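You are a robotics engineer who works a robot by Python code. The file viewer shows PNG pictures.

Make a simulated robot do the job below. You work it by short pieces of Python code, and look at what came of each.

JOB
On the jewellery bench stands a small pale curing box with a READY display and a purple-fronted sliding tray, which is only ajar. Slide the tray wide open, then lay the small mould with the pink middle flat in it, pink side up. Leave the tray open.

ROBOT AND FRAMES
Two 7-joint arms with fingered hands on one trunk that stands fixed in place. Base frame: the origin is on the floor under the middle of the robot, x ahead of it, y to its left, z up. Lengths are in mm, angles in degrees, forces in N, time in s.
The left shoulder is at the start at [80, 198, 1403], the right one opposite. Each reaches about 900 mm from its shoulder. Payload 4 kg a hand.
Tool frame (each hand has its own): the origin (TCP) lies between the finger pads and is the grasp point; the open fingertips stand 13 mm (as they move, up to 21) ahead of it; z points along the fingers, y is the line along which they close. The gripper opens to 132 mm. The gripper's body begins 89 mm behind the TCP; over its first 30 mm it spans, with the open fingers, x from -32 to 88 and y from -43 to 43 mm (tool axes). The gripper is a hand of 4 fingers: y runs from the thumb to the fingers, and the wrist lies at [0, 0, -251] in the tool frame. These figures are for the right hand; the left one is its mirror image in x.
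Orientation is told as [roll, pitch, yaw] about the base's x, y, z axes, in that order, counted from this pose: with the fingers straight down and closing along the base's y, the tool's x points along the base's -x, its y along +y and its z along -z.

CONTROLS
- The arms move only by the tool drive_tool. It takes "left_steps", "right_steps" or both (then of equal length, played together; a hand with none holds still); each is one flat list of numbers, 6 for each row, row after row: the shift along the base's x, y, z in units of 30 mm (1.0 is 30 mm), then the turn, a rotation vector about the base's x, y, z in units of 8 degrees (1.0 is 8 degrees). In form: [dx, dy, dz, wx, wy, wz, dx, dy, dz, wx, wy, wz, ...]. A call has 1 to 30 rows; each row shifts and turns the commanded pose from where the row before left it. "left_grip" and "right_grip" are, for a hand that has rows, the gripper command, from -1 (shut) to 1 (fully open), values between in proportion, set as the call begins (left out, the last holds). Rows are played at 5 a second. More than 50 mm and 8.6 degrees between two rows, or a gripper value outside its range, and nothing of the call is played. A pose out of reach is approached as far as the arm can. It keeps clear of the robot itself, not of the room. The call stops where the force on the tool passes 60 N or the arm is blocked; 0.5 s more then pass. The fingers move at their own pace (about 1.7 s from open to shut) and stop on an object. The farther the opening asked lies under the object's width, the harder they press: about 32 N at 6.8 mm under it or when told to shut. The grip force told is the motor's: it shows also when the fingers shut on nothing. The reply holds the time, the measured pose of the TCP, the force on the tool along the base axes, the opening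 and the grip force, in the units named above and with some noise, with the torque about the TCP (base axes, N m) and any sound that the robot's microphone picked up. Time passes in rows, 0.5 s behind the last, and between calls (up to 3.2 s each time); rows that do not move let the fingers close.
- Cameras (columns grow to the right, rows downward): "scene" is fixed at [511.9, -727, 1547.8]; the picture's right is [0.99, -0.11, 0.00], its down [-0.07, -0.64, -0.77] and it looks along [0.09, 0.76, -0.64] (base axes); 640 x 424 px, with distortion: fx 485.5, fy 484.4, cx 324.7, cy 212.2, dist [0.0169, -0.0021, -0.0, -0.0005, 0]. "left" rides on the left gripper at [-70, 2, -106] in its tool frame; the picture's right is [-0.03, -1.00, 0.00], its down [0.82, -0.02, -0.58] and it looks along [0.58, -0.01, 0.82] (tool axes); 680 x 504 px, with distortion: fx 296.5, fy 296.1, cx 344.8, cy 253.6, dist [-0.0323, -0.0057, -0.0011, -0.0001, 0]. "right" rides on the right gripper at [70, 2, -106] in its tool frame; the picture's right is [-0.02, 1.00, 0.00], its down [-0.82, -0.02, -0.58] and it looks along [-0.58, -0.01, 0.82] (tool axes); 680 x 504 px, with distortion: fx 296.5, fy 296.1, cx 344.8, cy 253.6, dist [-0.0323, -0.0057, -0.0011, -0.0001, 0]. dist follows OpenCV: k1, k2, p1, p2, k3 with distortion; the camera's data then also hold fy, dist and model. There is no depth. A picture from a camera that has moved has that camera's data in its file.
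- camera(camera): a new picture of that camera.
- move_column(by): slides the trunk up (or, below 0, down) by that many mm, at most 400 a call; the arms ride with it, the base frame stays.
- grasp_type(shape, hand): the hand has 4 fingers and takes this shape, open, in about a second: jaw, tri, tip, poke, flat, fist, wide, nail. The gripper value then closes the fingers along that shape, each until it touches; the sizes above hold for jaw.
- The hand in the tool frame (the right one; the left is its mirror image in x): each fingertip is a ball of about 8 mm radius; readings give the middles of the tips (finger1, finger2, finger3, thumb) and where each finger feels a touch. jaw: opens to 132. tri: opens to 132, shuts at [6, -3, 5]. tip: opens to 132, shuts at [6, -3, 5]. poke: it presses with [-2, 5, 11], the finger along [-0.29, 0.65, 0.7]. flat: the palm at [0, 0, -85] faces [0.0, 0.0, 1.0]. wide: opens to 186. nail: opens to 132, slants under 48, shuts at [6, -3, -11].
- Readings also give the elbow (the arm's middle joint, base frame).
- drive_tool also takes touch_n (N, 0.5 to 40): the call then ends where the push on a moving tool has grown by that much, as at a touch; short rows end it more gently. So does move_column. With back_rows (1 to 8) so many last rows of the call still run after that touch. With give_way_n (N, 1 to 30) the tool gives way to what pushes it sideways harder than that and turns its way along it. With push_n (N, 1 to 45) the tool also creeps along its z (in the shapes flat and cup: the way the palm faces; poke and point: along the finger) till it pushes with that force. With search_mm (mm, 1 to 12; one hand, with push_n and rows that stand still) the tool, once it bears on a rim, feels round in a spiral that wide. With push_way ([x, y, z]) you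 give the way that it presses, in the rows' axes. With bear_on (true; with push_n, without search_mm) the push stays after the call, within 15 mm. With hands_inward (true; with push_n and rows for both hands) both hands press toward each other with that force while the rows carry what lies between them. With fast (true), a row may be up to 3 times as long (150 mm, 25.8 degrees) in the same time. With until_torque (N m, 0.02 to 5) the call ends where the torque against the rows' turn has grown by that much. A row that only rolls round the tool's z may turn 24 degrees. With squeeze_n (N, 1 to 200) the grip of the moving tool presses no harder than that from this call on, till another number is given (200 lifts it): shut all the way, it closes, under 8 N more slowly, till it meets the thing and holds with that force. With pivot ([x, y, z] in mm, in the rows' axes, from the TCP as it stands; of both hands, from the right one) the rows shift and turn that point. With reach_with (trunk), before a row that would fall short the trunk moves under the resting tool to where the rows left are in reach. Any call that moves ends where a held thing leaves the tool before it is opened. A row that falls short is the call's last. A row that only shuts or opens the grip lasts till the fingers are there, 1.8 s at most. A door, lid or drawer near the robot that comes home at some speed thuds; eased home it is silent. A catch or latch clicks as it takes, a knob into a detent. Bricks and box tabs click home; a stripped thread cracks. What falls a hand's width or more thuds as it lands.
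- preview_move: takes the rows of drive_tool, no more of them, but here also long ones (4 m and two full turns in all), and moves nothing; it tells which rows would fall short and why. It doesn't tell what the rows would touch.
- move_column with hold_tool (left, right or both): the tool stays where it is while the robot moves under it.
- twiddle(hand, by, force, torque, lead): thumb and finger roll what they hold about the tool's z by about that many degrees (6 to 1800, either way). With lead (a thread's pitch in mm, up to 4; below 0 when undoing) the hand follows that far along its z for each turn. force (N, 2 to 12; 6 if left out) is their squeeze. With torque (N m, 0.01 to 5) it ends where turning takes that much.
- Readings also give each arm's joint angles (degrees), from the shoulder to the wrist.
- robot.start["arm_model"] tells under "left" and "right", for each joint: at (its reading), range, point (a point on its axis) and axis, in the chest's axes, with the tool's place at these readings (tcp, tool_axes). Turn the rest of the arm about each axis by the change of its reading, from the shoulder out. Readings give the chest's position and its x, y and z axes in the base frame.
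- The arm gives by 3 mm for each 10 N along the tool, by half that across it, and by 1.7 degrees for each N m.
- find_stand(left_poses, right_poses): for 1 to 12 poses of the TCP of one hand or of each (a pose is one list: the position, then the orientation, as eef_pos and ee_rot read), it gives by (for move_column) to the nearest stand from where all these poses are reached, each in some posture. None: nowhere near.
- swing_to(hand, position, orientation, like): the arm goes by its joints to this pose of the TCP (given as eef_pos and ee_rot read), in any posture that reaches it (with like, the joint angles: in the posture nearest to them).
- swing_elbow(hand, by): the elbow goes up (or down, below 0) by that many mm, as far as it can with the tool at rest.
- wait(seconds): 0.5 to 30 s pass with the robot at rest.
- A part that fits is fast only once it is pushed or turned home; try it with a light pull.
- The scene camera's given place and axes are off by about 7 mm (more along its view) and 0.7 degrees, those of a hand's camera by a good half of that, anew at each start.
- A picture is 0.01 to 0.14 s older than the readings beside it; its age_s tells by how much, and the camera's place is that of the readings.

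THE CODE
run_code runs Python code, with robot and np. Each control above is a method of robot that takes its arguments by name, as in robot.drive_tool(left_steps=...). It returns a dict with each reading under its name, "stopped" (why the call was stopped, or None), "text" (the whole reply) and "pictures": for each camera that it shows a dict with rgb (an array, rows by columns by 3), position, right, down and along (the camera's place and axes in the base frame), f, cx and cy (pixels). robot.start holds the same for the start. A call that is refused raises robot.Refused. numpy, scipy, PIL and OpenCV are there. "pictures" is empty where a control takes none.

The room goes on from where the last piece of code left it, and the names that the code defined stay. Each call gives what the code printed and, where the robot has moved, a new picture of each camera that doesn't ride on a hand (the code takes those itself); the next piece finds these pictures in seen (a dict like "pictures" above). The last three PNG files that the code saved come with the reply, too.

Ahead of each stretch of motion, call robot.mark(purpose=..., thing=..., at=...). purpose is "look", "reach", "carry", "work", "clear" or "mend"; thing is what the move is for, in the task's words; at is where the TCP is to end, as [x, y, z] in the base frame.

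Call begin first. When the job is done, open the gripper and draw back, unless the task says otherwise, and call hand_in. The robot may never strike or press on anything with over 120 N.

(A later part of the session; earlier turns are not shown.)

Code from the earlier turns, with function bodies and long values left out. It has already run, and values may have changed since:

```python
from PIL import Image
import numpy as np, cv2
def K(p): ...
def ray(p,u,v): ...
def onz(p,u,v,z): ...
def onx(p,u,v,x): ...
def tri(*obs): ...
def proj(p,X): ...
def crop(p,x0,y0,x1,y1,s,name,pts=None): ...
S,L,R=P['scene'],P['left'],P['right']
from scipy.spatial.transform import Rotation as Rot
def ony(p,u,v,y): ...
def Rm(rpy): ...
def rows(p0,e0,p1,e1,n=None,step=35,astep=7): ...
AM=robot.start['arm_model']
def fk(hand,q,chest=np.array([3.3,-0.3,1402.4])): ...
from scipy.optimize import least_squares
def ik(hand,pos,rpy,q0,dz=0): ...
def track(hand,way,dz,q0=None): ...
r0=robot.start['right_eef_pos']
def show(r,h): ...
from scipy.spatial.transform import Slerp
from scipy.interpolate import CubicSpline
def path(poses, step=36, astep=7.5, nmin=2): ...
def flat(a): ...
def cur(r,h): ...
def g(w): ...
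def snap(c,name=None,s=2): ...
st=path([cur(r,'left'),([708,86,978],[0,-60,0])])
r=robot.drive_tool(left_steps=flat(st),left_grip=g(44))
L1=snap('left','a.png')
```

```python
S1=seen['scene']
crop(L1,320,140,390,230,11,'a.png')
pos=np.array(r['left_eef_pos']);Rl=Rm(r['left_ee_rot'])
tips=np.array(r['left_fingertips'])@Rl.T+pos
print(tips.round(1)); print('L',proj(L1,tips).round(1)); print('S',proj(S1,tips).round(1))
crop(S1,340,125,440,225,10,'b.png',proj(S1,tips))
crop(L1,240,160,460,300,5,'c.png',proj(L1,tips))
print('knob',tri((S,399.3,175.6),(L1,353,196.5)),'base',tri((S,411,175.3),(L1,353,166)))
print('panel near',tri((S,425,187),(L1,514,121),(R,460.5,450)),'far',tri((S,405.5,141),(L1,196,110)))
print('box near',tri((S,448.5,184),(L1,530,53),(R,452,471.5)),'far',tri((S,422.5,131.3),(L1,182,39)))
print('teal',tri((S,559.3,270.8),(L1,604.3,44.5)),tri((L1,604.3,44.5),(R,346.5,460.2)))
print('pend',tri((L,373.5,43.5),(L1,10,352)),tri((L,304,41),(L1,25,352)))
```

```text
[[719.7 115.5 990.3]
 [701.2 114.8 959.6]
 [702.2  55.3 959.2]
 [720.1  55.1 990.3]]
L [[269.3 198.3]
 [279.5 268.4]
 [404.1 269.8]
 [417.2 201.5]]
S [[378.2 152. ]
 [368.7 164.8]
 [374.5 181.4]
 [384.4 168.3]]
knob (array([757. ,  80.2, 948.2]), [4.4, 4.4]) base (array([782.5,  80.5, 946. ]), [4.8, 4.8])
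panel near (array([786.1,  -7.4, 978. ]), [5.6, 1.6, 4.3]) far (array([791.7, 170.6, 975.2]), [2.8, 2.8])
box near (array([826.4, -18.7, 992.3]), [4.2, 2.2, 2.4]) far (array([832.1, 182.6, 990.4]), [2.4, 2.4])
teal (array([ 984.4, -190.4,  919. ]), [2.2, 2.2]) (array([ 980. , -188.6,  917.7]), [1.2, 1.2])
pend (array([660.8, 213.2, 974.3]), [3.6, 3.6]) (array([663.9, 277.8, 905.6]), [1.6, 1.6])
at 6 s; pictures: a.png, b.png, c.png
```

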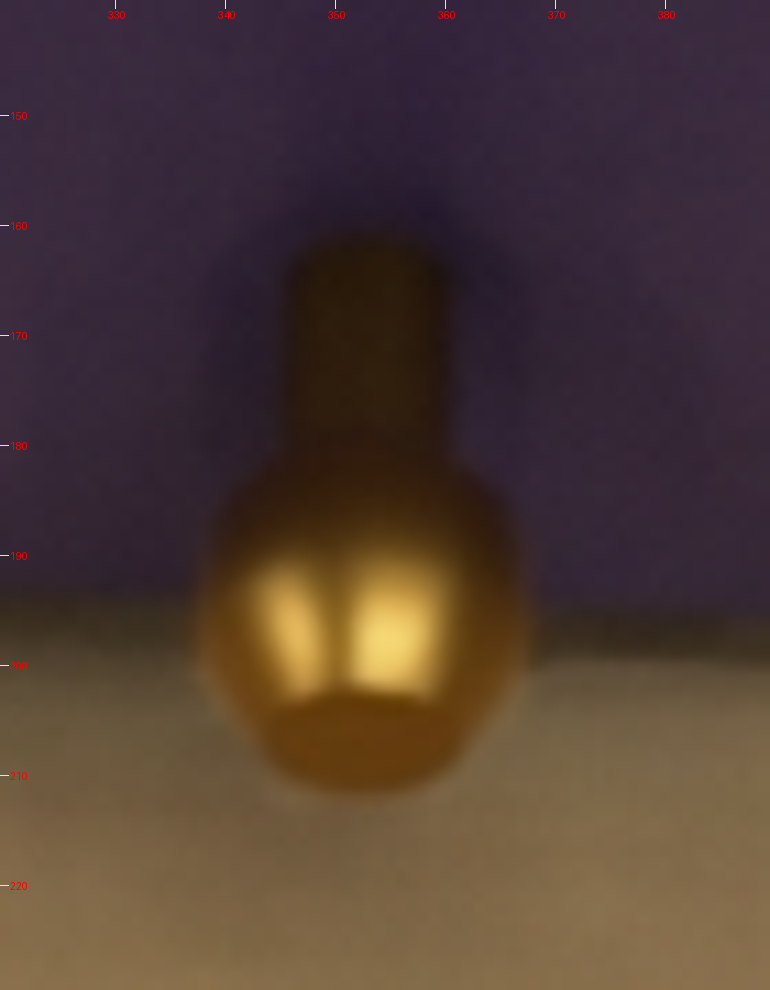

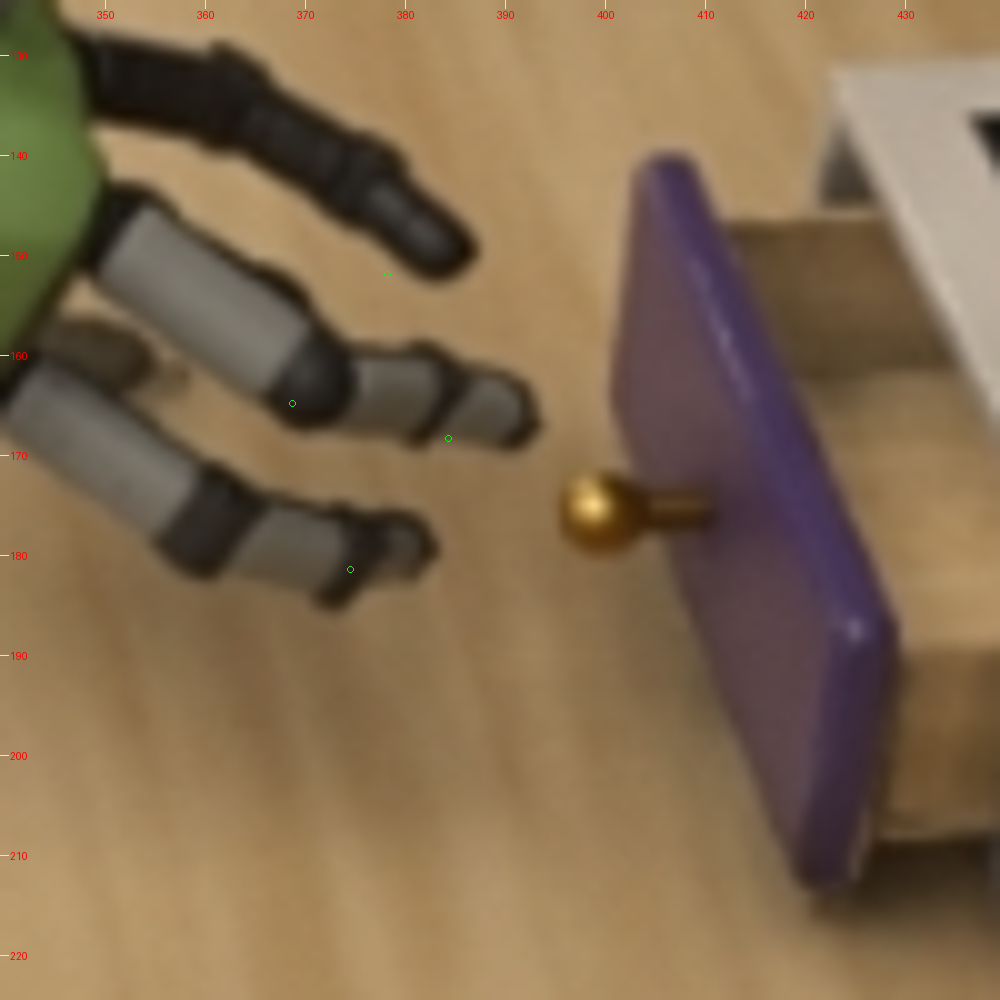

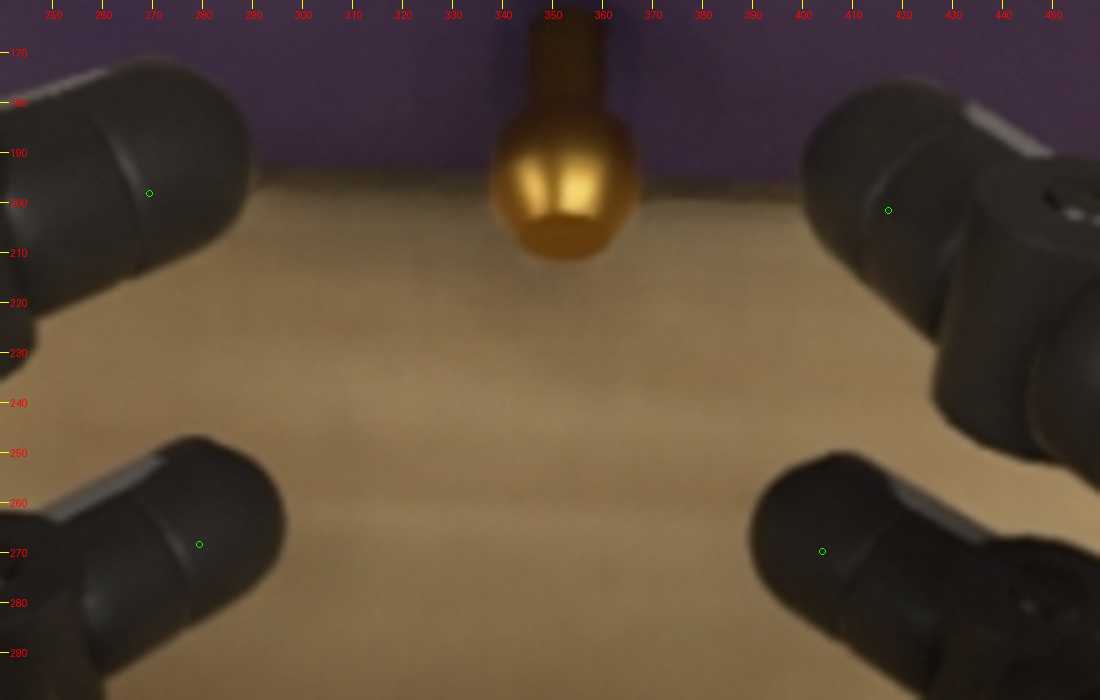

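```python
def tipsW(r,h): return np.array(r[h+'_fingertips'])@Rm(r[h+'_ee_rot']).T+np.array(r[h+'_eef_pos'])
r1=r
tl0=tipsW(robot.start,'left');tr0=tipsW(robot.start,'right');tr1=tipsW(r1,'right');tl1=tipsW(r1,'left')
print(proj(S,tl0).round(1),proj(S,tr0).round(1),proj(S1,tr1).round(1),proj(R,tr0).round(1),proj(L,tl0).round(1),sep='\n')
crop(S,290,45,345,85,10,'t1.png',proj(S,tl0));crop(S,140,245,195,285,10,'t2.png',proj(S,tr0));crop(S1,160,312,215,352,10,'t3.png',proj(S1,tr1));crop(S,170,180,225,220,10,'t4.png',proj(S,tr0))
W=Image.new('RGB',(1100,800))
for i,n in enumerate(['t1','t2','t3','t4']): W.paste(Image.open(n+'.png'),((i%2)*550,(i//2)*400))
W.save('a.png')
crop(R,130,170,230,300,6,'t1.png',proj(R,tr0));crop(R,465,170,565,300,6,'t2.png',proj(R,tr0))
W=Image.new('RGB',(1200,780));W.paste(Image.open('t1.png'),(0,0));W.paste(Image.open('t2.png'),(600,0));W.save('b.png')
crop(L1,170,0,550,210,4,'c.png')
```

```text
[[315.5  41.3]
 [298.8  41.7]
 [304.1  70.6]
 [323.1  69.8]]
[[167.8 208.3]
 [190.8 206.9]
 [180.1 274.5]
 [153.5 276.1]]
[[185.5 276.6]
 [205.8 275. ]
 [198.6 343.8]
 [175.6 345.5]]
[[524.8 193.5]
 [500.7 263.2]
 [192.9 270. ]
 [166.8 203.3]]
[[166.3 196.2]
 [188.8 265.9]
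 [494.7 272.7]
 [521.3 204.5]]
at 6 s; pictures: t2.png, b.png, c.png
```

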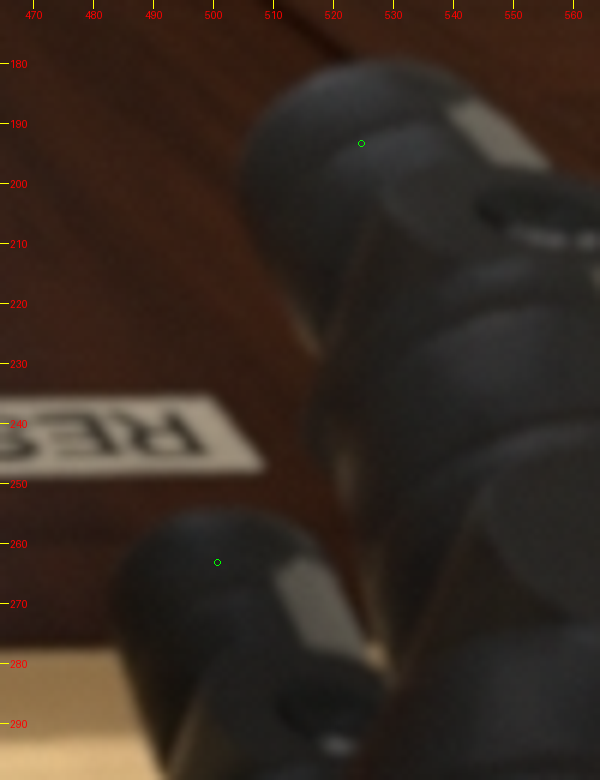

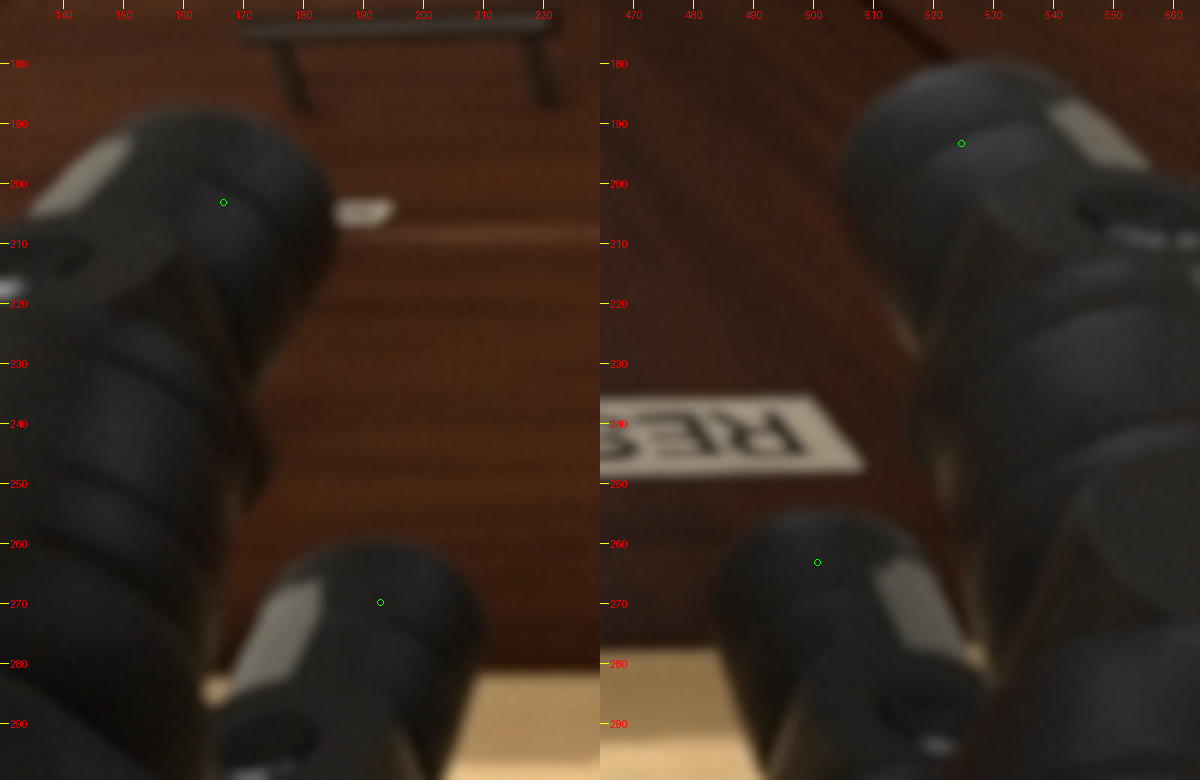

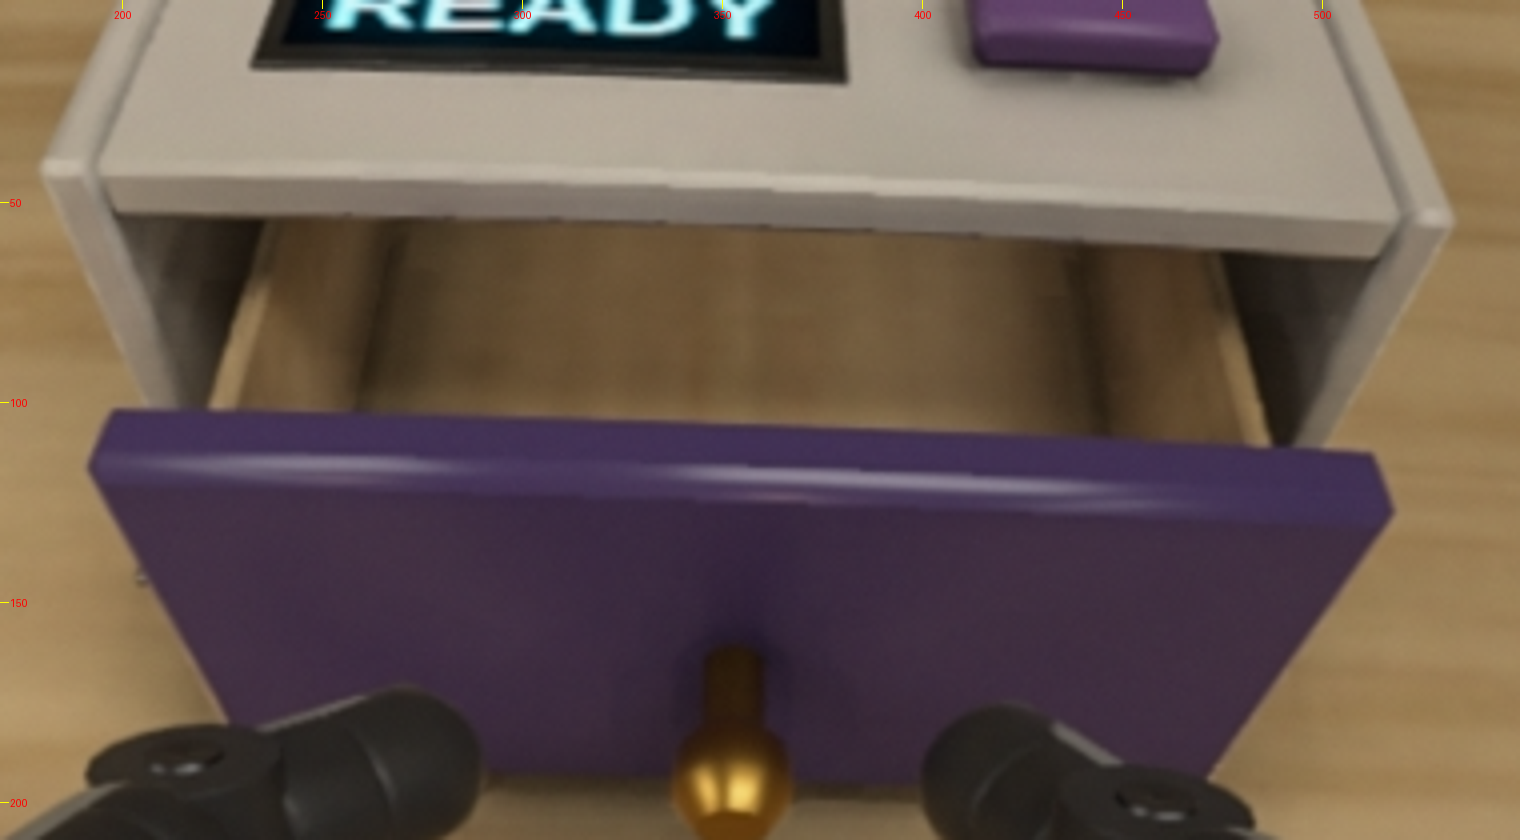

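View /workdir/runs/start0/a.png

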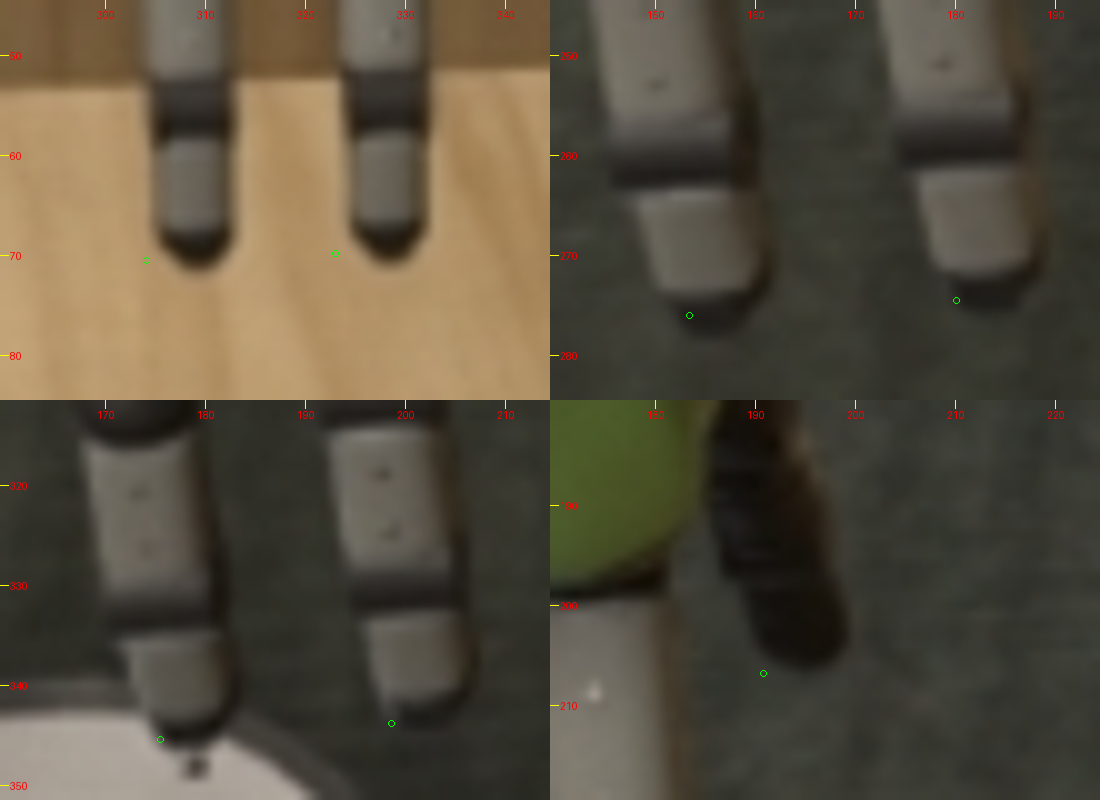

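```python
def adj(p,d):
    q=dict(p);B=np.stack([p['right'],p['down'],p['along']],1)
    U,_,Vt=np.linalg.svd(B);B=U@Vt
    q['position']=np.array(p['position'])+B@d[:3]
    B2=B@Rot.from_rotvec(np.radians(d[3:])).as_matrix()
    q['right'],q['down'],q['along']=B2.T
    return q
IM={'S':(S,0),'L':(L,1),'L1':(L1,1),'R':(R,2)}
known=[('S',tl0[2],(309.2,67.2),.7),('S',tl0[3],(328.4,66.8),.7),('S',tr0[3],(156,272),.8),('S',tr0[2],(183.2,270),.8),('S',tr0[1],(194.5,201.7),.8),
('S',tr1[3],(178.2,341.3),.8),('S',tr1[2],(201.8,339),.8),('S',tl1[0],(383.3,149),.6),('S',tl1[3],(389.7,165.7),.6),('S',tl1[2],(379.6,179),.6),
('L1',tl1[0],(269.8,192),1.5),('L1',tl1[3],(420.3,196),1.5),('L1',tl1[1],(280,264),1.5),('L1',tl1[2],(405.8,266.7),1.5),
('R',tr0[0],(528,199),2),('R',tr0[1],(501.5,270.5),2),('R',tr0[2],(191.5,276),2),('R',tr0[3],(163,207.5),2)]
feat={'knob':[('S',399.5,175.7),('L1',353,196)],'base':[('S',410.5,175.3),('L1',353,166)],
'pink':[('S',408.7,350.2),('R',253.2,380.5)],'teal':[('S',559.3,270.8),('R',346.5,460.2),('L1',604.3,44.5)],'blue':[('S',581,304.3),('R',310.5,460.2),('L1',665,52.3)],
'p1':[('S',340,130),('L',235.5,41)],'p2':[('S',343.5,144),('L',304,41),('L1',25,352)],'p3':[('S',347,160.5),('L',373.5,43.5)],
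'p2ring':[('L',324.5,28),('L1',61.5,332.5)],
'foot1':[('S',453,222.5),('R',428.7,422.3)],'foot2':[('S',531,217.5),('R',417.5,457)],
'dispL':[('S',436.5,135.8),('L1',232.5,16)],'dispR':[('S',448.3,158.3),('L1',381,19.5)],
'boxN':[('S',448.7,184.5),('L1',532,53.5),('R',451.5,471.5)],'boxF':[('S',422.5,131.3),('L1',181,40)]}
def BA():
    names=list(feat);X0=np.array([tri(*[(IM[i][0],u,v) for i,u,v in feat[n]])[0] for n in names])
    sg=np.array([[4,4,7,.45,.45,.45],[2.5,2.5,3,.3,.3,.3],[2.5,2.5,3,.3,.3,.3]])
    def f(x):
        D=x[:18].reshape(3,6);X=x[18:].reshape(-1,3);C={k:adj(p,D[c]) for k,(p,c) in IM.items()}
        o=[(D/sg).ravel()]
        for i,Xk,uv,s in known:o.append((proj(C[i],Xk)[0]-uv)/s)
        for n,Xn in zip(names,X):
            for i,u,v in feat[n]:o.append((proj(C[i],Xn)[0]-(u,v))/(0.6 if i=='S' else 1.0))
        return np.concatenate(o)
    s=least_squares(f,np.r_[np.zeros(18),X0.ravel()],loss='soft_l1')
    D=s.x[:18].reshape(3,6);print(D.round(2),'rms',np.sqrt(np.mean(s.fun**2)).round(2),np.abs(s.fun).max().round(1))
    sd=np.sqrt(np.diag(np.linalg.inv(s.jac.T@s.jac)))[18:].reshape(-1,3)
    F=dict(zip(names,s.x[18:].reshape(-1,3)))
    for n,e in zip(names,sd):print(n,F[n].round(1),e.round(1))
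    return D,F
D,F=BA()
Sc=adj(S,D[0]);L1c=adj(L1,D[1]);Rc=adj(R,D[2])
d=np.linalg.norm(F['knob']-L1c['position']);print('ball',30/296.5*d,'stem',15/296.5*(d+10))
print('panel top back edge',[onz(L1c,u,v,976).round(1) for u,v in [(197.5,101.5),(512.5,112.5)]],'front',[onz(L1c,u,v,974).round(1) for u,v in [(191.5,116),(517.5,127)]])
print('box',[onz(Sc,u,v,F['boxN'][2]).round(1) for u,v in [(448.5,184),(422.5,131.3),(510,126.5),(549.5,178.5)]])
```

```text
[[-0.03  2.74  4.26 -0.19 -0.48 -0.42]
 [-0.38  1.29  1.89 -0.3  -0.12 -0.12]
 [-0.21 -2.89  1.71 -0.18  0.16 -0.17]] rms 0.43 1.2
knob [751.1  80.3 945. ] [1.1 0.7 1.5]
base [774.5  80.4 943.9] [1.3 0.7 1.5]
pink [ 679.8 -318.   914.3] [1.4 1.3 1.9]
teal [ 978.6 -186.2  915.3] [1.7 1.5 1.7]
blue [ 978.5 -261.1  915.6] [1.8 1.5 1.8]
p1 [660.5 349.5 901.8] [1.3 2.1 2.9]
p2 [660.6 279.4 902.8] [1.  1.6 2. ]
p3 [660.6 208.9 902.7] [1.3 1.4 2.1]
p2ring [673.1 258.3 903.9] [1.  1.6 2.1]
foot1 [837.7 -33.3 905.8] [2.  2.4 2.3]
foot2 [997.6 -33.4 905.4] [2.6 2.8 2.7]
dispL [843.8 153.6 990.8] [1.8 1.1 1.2]
dispR [843.8  66.8 991.1] [1.5 0.8 1. ]
boxN [819.9 -17.9 990.3] [1.2 1.  0.9]
boxF [819.4 177.5 990.8] [1.9 1.4 1.4]
ball 17.8397488717723 stem 9.425776628128983
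panel top back edge [array([788.7, 166.9, 976. ]), array([788.6,  -6.5, 976. ])] front [array([779.9, 168.9, 974. ]), array([779.9,  -8.4, 974. ])]
box [array([819.4, -16.5, 990.3]), array([819.3, 177.3, 990.3]), array([1017.6,  177.4,  990.3]), array([1016.4,  -18.9,  990.3])]
at 6 s; pictures: none, as the robot has not moved
```

```python
e=[0,-52,0]
tcp=np.array([760,80.3,945])-Rm(e)@np.array([-18,0,4.7])
print(tcp)
robot.mark(purpose='reach',thing='knob of the purple-fronted tray',at=flat(tcp.round(0)))
st=path([cur(r,'left'),(tcp,e)],step=16)
r=robot.drive_tool(left_steps=flat(st))
show(r,'left');print(tipsW(r,'left').round(1))
L2=snap('left','a.png');L2c=adj(L2,D[1])
print(proj(L2c,[F['knob'],F['base']]))
S2=snap('scene');crop(S2,340,125,440,225,10,'b.png')
```

```text
[745.2144429   80.3        933.70941537]
stopped None t 7.8
  eef_pos [745.1, 80.6, 933.7]
  ee_rot [0.3, -52.4, -0.1]
  wrist_force [0.4, 0.2, 0.7]
  moment [-0.01, 0.03, 0.04]
  gripper_width 43.2
  gripper_force 0.0
  fingertips [[-18.3, 30.4, 4.5], [17.5, 29.8, 4.0], [17.6, -29.7, 4.9], [-18.3, -30.0, 4.6]]
  joint angles [-14.1, 4.3, 56.3, 47.5, 4.8, -66.9, 124.3]
  elbow [252.0, 155.5, 1028.1]
[[759.8 111.  945.6]
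 [737.5 110.4 917.5]
 [738.3  50.9 916.7]
 [760.   50.6 945.3]]
[[345.42549424 217.05653256]
 [345.89670654 167.40026998]]
at 8 s; pictures: scene, a.png, b.png
```

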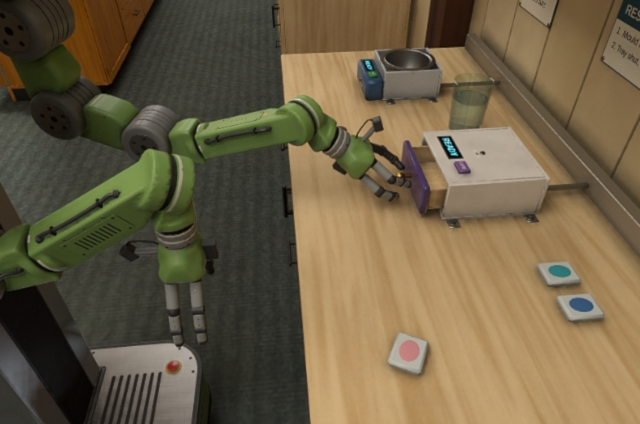

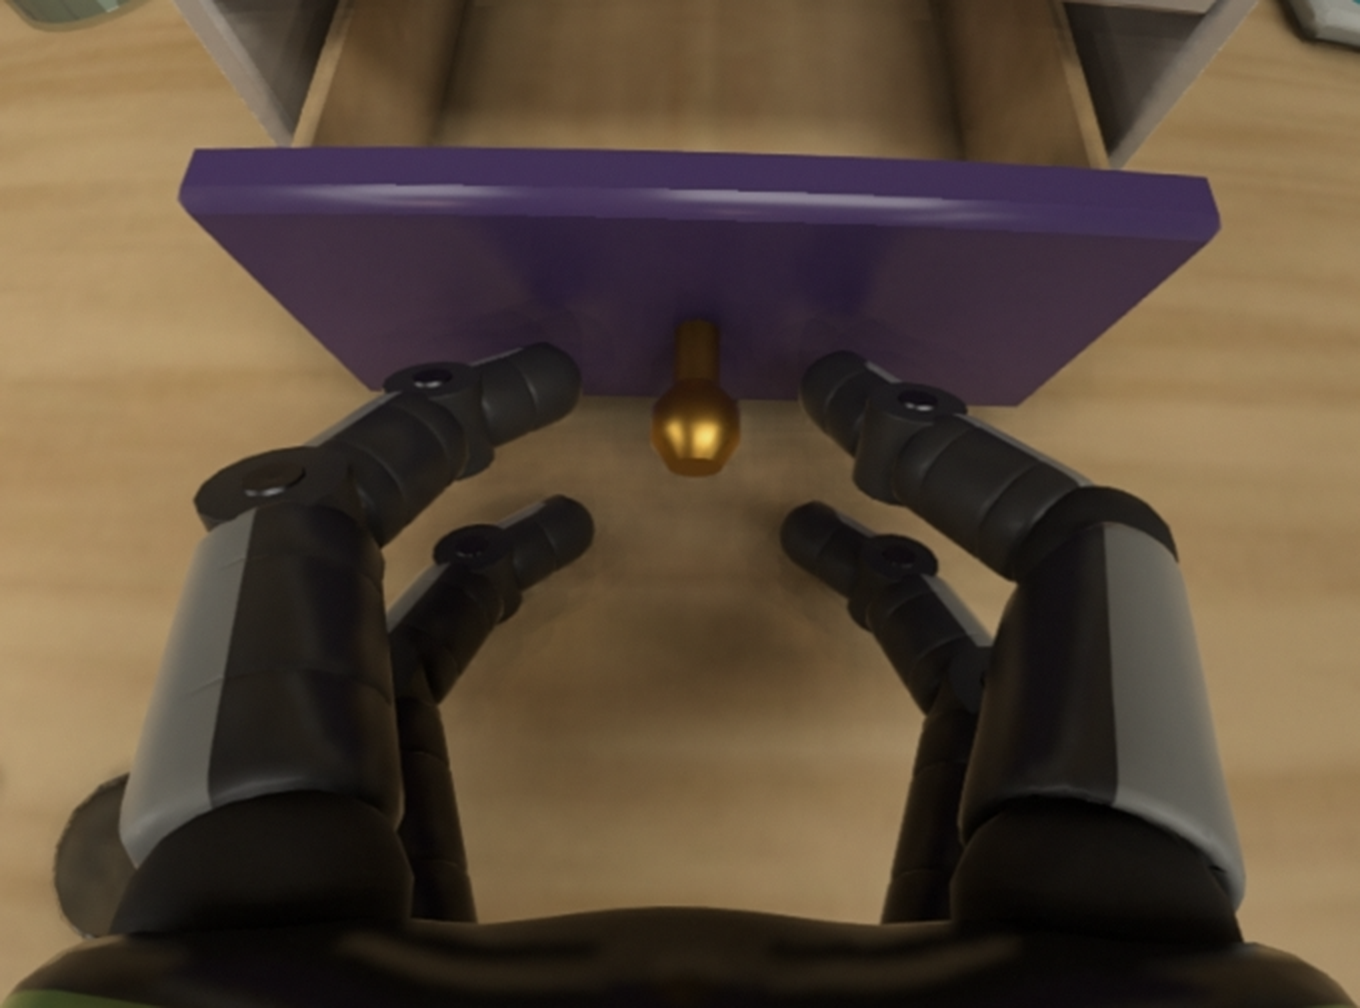

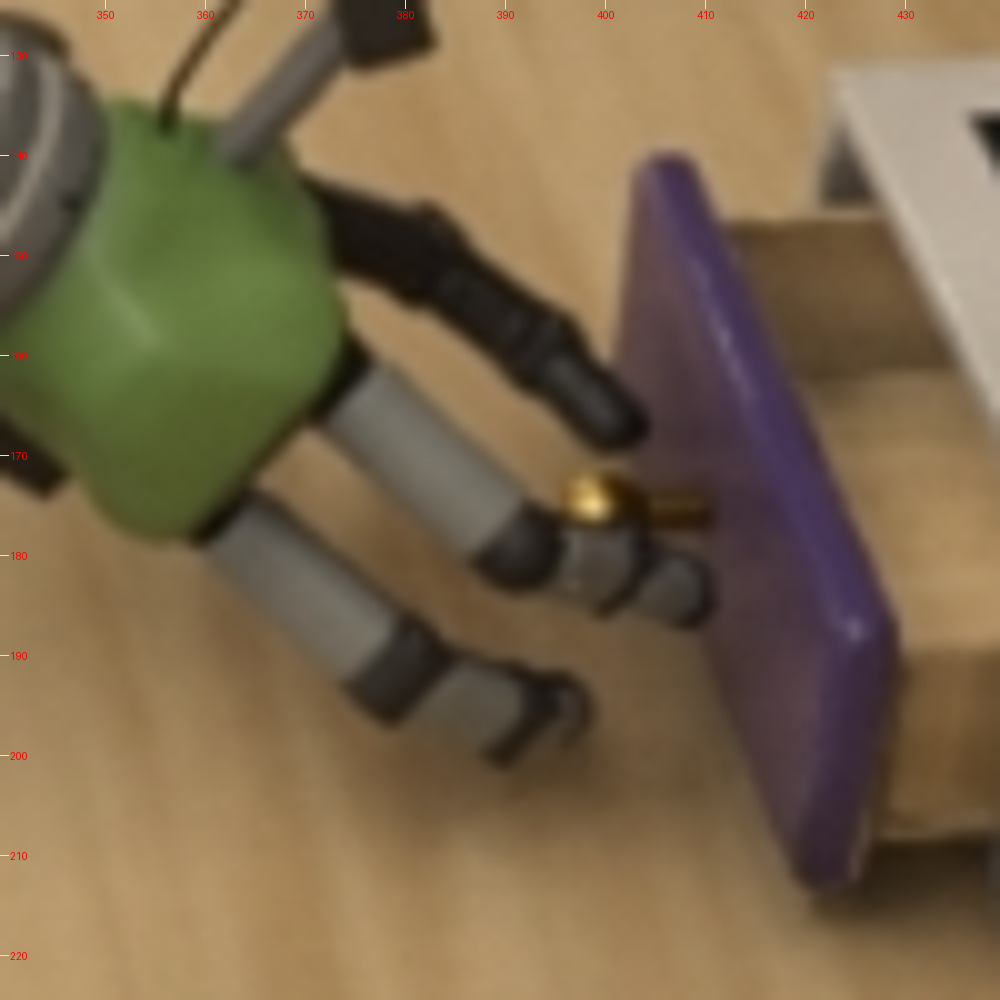

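```python
robot.mark(purpose='work',thing='purple-fronted tray (grip its knob and slide it open)',at=[625,80,934])
r=robot.drive_tool(left_steps=[0]*6,left_grip=-1,squeeze_n=18)
print(r['text'])
L3=snap('left','a.png')
```

```text
clock: 9.7
left_eef_pos: [745.0, 80.3, 934.2]
left_ee_rot: [0.2, -52.6, -0.3]
left_wrist_force: [0.6, 0.6, 0.4]
left_mean force: [0.04, 0.01, 0.04]
left_moment: [-0.03, -0.01, -0.03]
left_gripper_width: 3.9
left_gripper_force: 8.3
left_shape: tip
left_fingertips: [[-17.9, 10.2, 5.0], [17.5, 7.3, 5.0], [17.8, -5.7, 4.6], [-17.9, -12.3, 4.6]]
left_touch: [[-16.8, 3.3, 5.5], -, -, [-16.9, -6.1, 5.0]]
left_joint angles: [-14.2, 4.3, 56.3, 47.5, 4.8, -66.9, 124.3]
left_elbow: [252.0, 155.5, 1028.1]
right_eef_pos: [346.6, -176.2, 896.0]
right_ee_rot: [0.0, 0.0, -0.1]
right_wrist_force: [0.3, 0.3, -1.0]
right_mean force: [-0.12, -0.15, 0.02]
right_moment: [0.02, 0.0, 0.01]
right_gripper_width: 132.0
right_gripper_force: 0.0
right_shape: jaw
right_fingertips: [[18.4, 74.0, 5.2], [-17.7, 74.2, 5.7], [-17.9, -74.3, 5.4], [17.8, -73.7, 4.8]]
right_joint angles: [-4.7, -57.6, 90.6, 85.3, 104.8, 164.9, 19.6]
right_elbow: [62.0, -199.8, 1036.0]
left joints allow a turn about the tool's z of: [290.0, -40.0]
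trunk travel left (down, up): [-657.0, 183.0]
chest position: [1.4, -0.8, 1246.6]
chest axes: [[1.0, 0.0001, -0.0017], [-0.0001, 1.0, 0.0002], [0.0017, -0.0002, 1.0]]
at 10 s; pictures: scene, a.png
```

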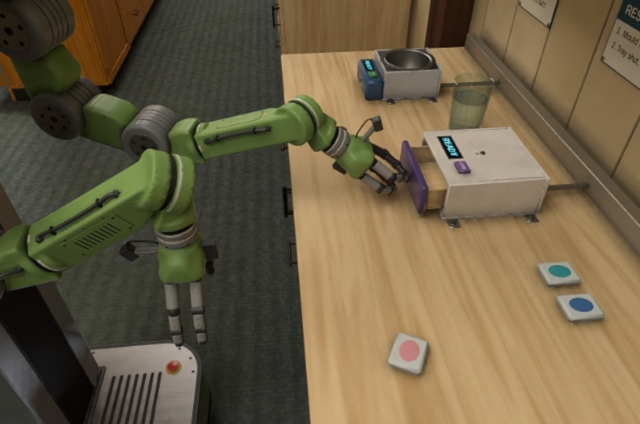

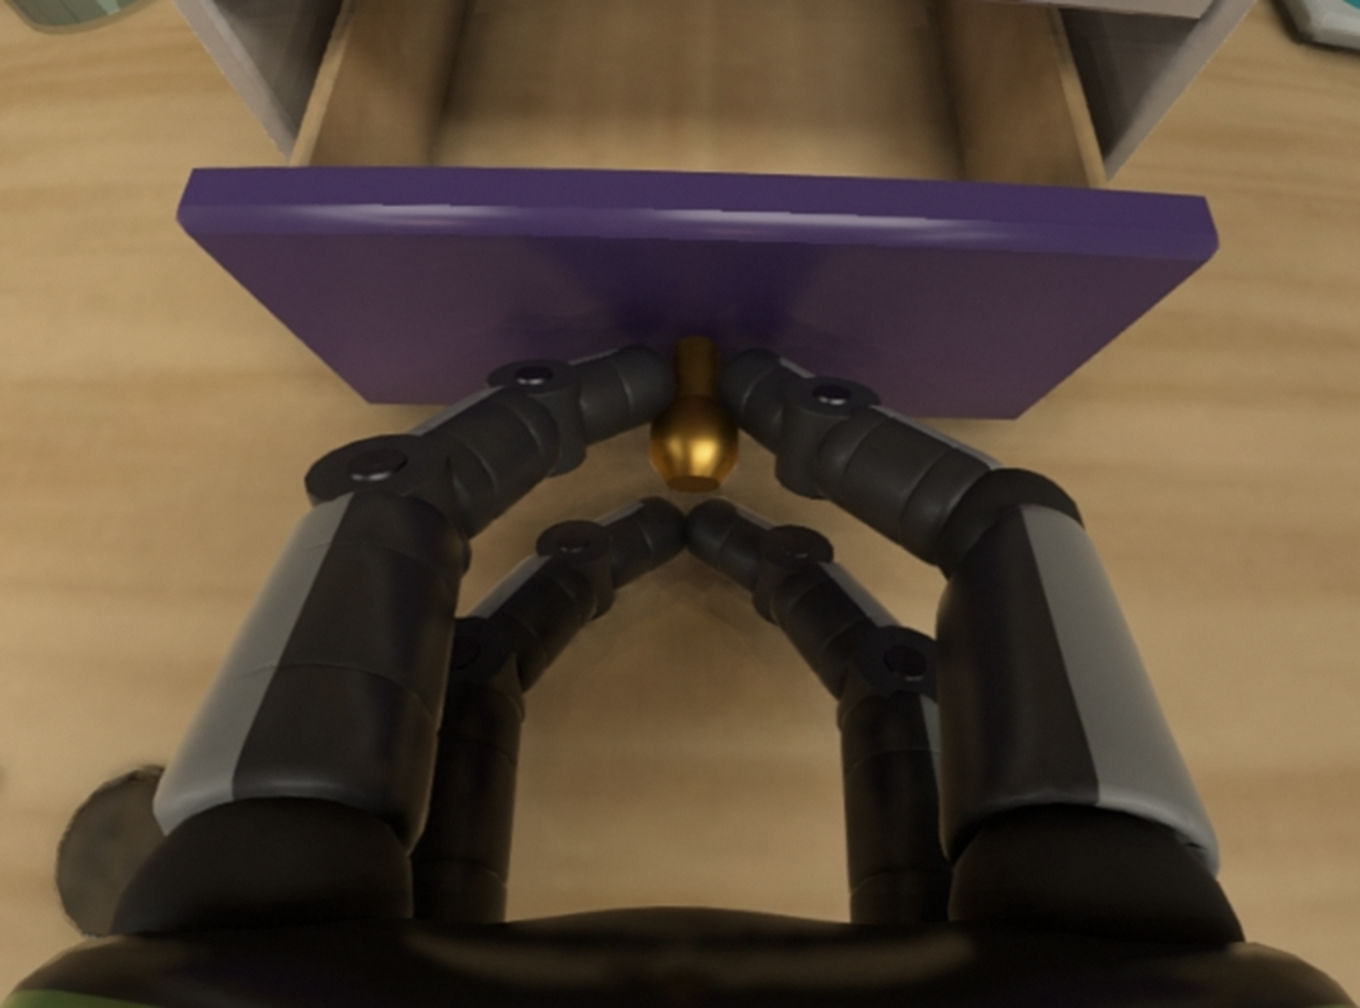

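```python
r=robot.drive_tool(left_steps=flat([[-5/30,0,0,0,0,0]]*22),touch_n=6)
print(r['text'])
L3=snap('left','a.png')
```

```text
clock: 14.6
left_eef_pos: [643.6, 80.4, 935.8]
left_ee_rot: [0.2, -52.6, -0.2]
left_wrist_force: [3.2, 1.5, 1.4]
left_moment: [0.01, 0.02, 0.02]
left_gripper_width: 3.9
left_gripper_force: 18.1
left_shape: tip
left_fingertips: [[-18.0, 8.3, 5.2], [18.0, 5.8, 3.7], [18.1, -5.0, 4.0], [-19.0, -9.7, 4.1]]
left_touch: [[-15.6, 5.0, 6.1], -, -, [-16.5, -5.1, 4.4]]
left_joint angles: [-17.9, -20.7, 66.9, 67.9, 5.1, -75.1, 129.3]
left_elbow: [161.4, 174.2, 997.2]
right_eef_pos: [346.3, -176.1, 896.1]
right_ee_rot: [0.0, 0.0, -0.1]
right_wrist_force: [-0.5, -0.4, -0.8]
right_moment: [0.01, -0.02, -0.01]
right_gripper_width: 132.0
right_gripper_force: 0.2
right_shape: jaw
right_fingertips: [[18.4, 74.0, 5.2], [-17.7, 74.2, 5.7], [-17.9, -74.3, 5.4], [17.8, -73.7, 4.8]]
right_joint angles: [-4.7, -58.2, 91.8, 84.7, 104.7, 165.0, 19.5]
right_elbow: [62.0, -199.8, 1036.0]
left joints allow a turn about the tool's z of: [300.0, -40.0]
trunk travel left (down, up): [-654.0, 186.0]
chest position: [2.8, 0.3, 1245.0]
chest axes: [[1.0, 0.0, -0.0014], [0.0, 1.0, 0.0001], [0.0014, -0.0001, 1.0]]
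stopped in row 22 (left hand): the force on the tool changed by as much as was asked; the commanded pose now lies on the row's line, as far along as the tool got
at 15 s; pictures: scene, a.png
```

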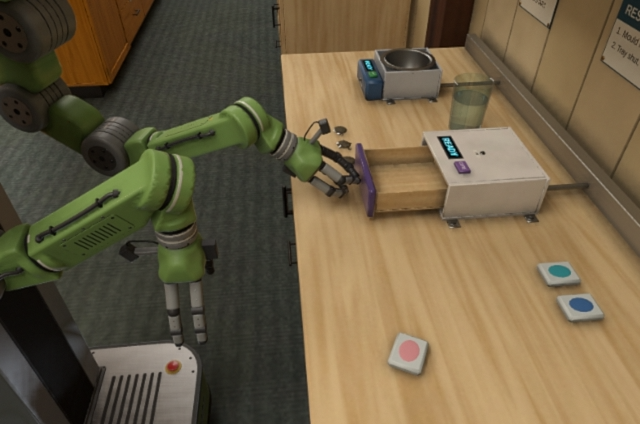

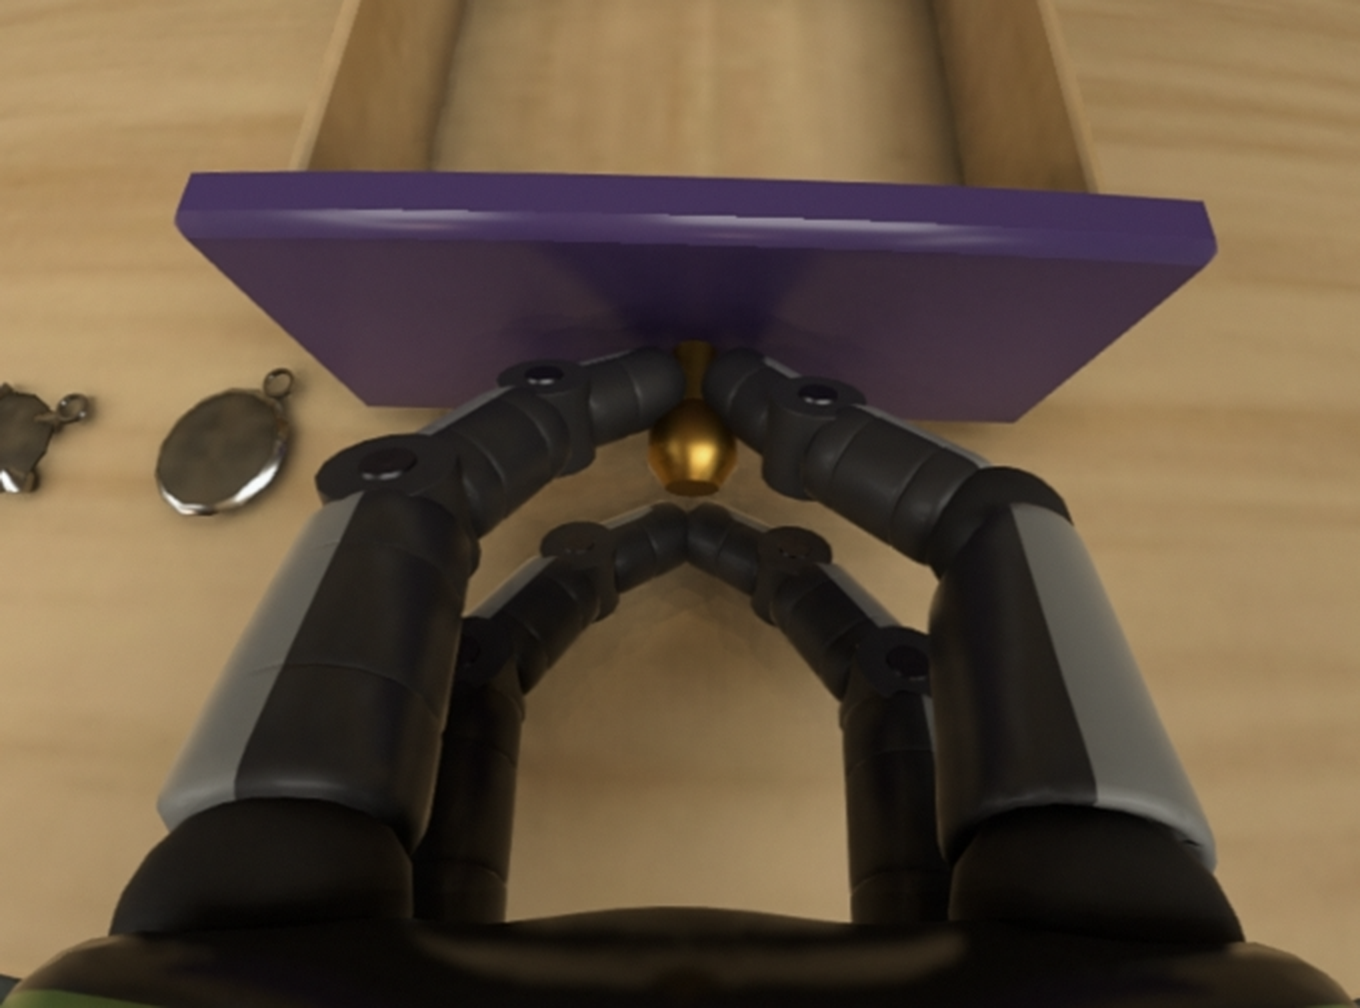

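```python
S3=seen['scene']
r=robot.drive_tool(left_steps=flat([[-2/30,0,0,0,0,0]]*8),touch_n=4)
show(r,'left')
S4=snap('scene')
crop(S3,340,125,460,230,6,'t1.png');crop(S4,340,125,460,230,6,'t2.png')
W=Image.new('RGB',(1440,630));W.paste(Image.open('t1.png'),(0,0));W.paste(Image.open('t2.png'),(720,0));W.save('t1.png')
```

```text
stopped stopped in row 2 (left hand): the force on the tool changed by as much as was asked; the commanded pose now lies on the row's line, as far along as the tool got t 15.6
  eef_pos [643.6, 80.5, 935.9]
  ee_rot [0.1, -52.4, -0.2]
  wrist_force [1.2, 0.5, 0.6]
  moment [0.03, 0.0, -0.01]
  gripper_width 3.9
  gripper_force 18.0
  fingertips [[-18.0, 8.3, 5.2], [18.0, 5.8, 3.7], [18.1, -5.0, 4.0], [-19.0, -9.7, 4.1]]
  joint angles [-17.9, -20.7, 66.9, 67.9, 5.2, -75.3, 129.2]
  elbow [161.4, 174.2, 997.2]
at 16 s; pictures: scene, t2.png, t1.png
```

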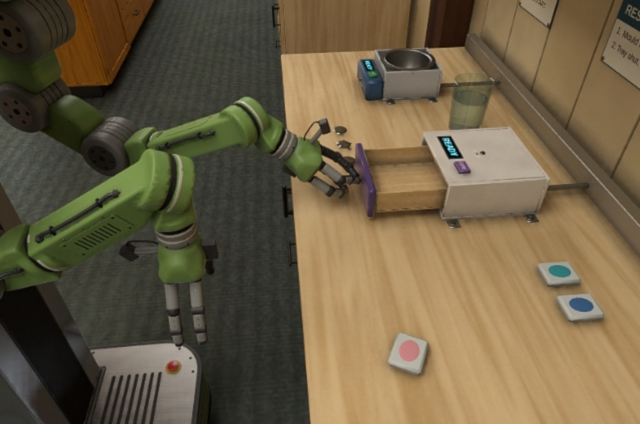

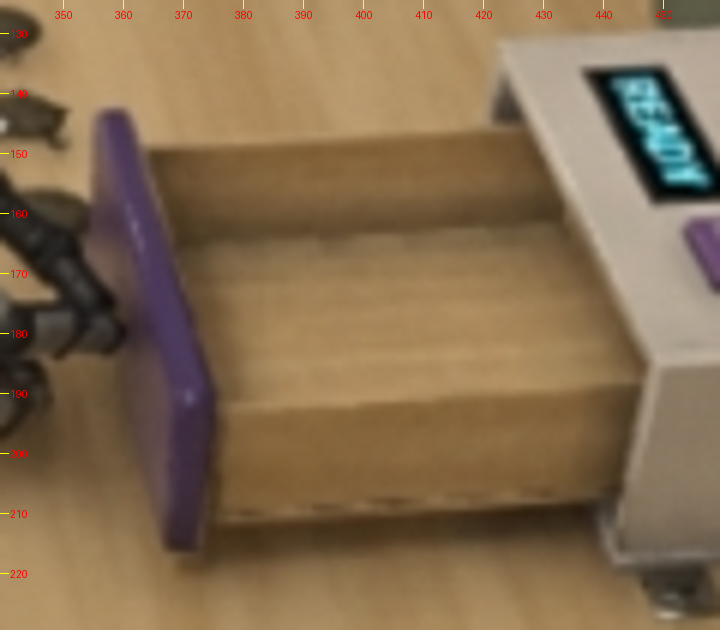

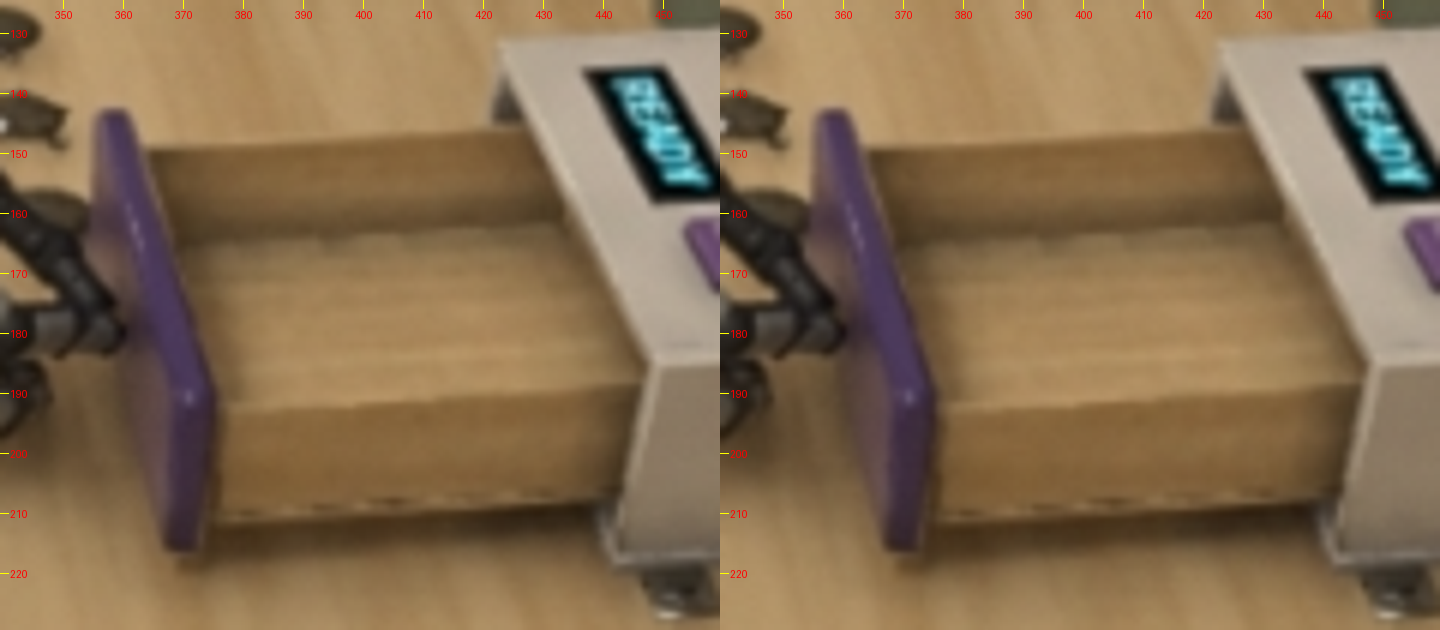

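```python
e=r['left_ee_rot']
st=np.vstack([np.zeros((2,6)),path([cur(r,'left'),([606,84,965],e),([545,245,1030],e)],step=30)])
pv=robot.preview_move(left_steps=flat(st))['text'];print(len(st),pv)
print(np.cumsum(st[:,:3]*30,0).round(0)+r['left_eef_pos'])
assert 'every row is in reach' in pv
robot.mark(purpose='clear',thing='knob of the purple-fronted tray',at=[545,245,1030])
r=robot.drive_tool(left_steps=flat(st),left_grip=1)
show(r,'left')
L4=snap('left','a.png')
```

```text
11 every row is in reach
left fingertips at the last pose, as now bent (base frame): [[559.0, 253.0, 1040.0], [536.0, 250.0, 1012.0], [536.0, 240.0, 1012.0], [559.0, 235.0, 1042.0]]
[[ 643.6   80.5  935.9]
 [ 643.6   80.5  935.9]
 [ 631.6   80.5  944.9]
 [ 608.6   83.5  962.9]
 [ 590.6   92.5  977.9]
 [ 576.6  110.5  990.9]
 [ 565.6  133.5 1001.9]
 [ 557.6  162.5 1010.9]
 [ 551.6  193.5 1018.9]
 [ 547.6  227.5 1025.9]
 [ 544.6  244.5 1029.9]]
stopped stopped in row 11 (left hand): the arm was blocked (arm near the robot's body); the commanded pose is now the measured one t 20.6
  eef_pos [547.3, 213.1, 1022.7]
  ee_rot [-0.1, -52.4, -0.3]
  wrist_force [-0.1, 0.0, -0.1]
  moment [0.0, 0.0, 0.0]
  gripper_width 132.0
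  gripper_force 0.1
  fingertips [[-17.2, 74.9, 6.5], [17.3, 74.0, 4.7], [18.2, -73.8, 6.6], [-19.1, -73.7, 6.2]]
  joint angles [3.9, -41.9, 79.3, 95.0, 32.7, -96.1, 115.9]
  elbow [101.5, 201.1, 998.6]
at 21 s; pictures: scene, a.png
```

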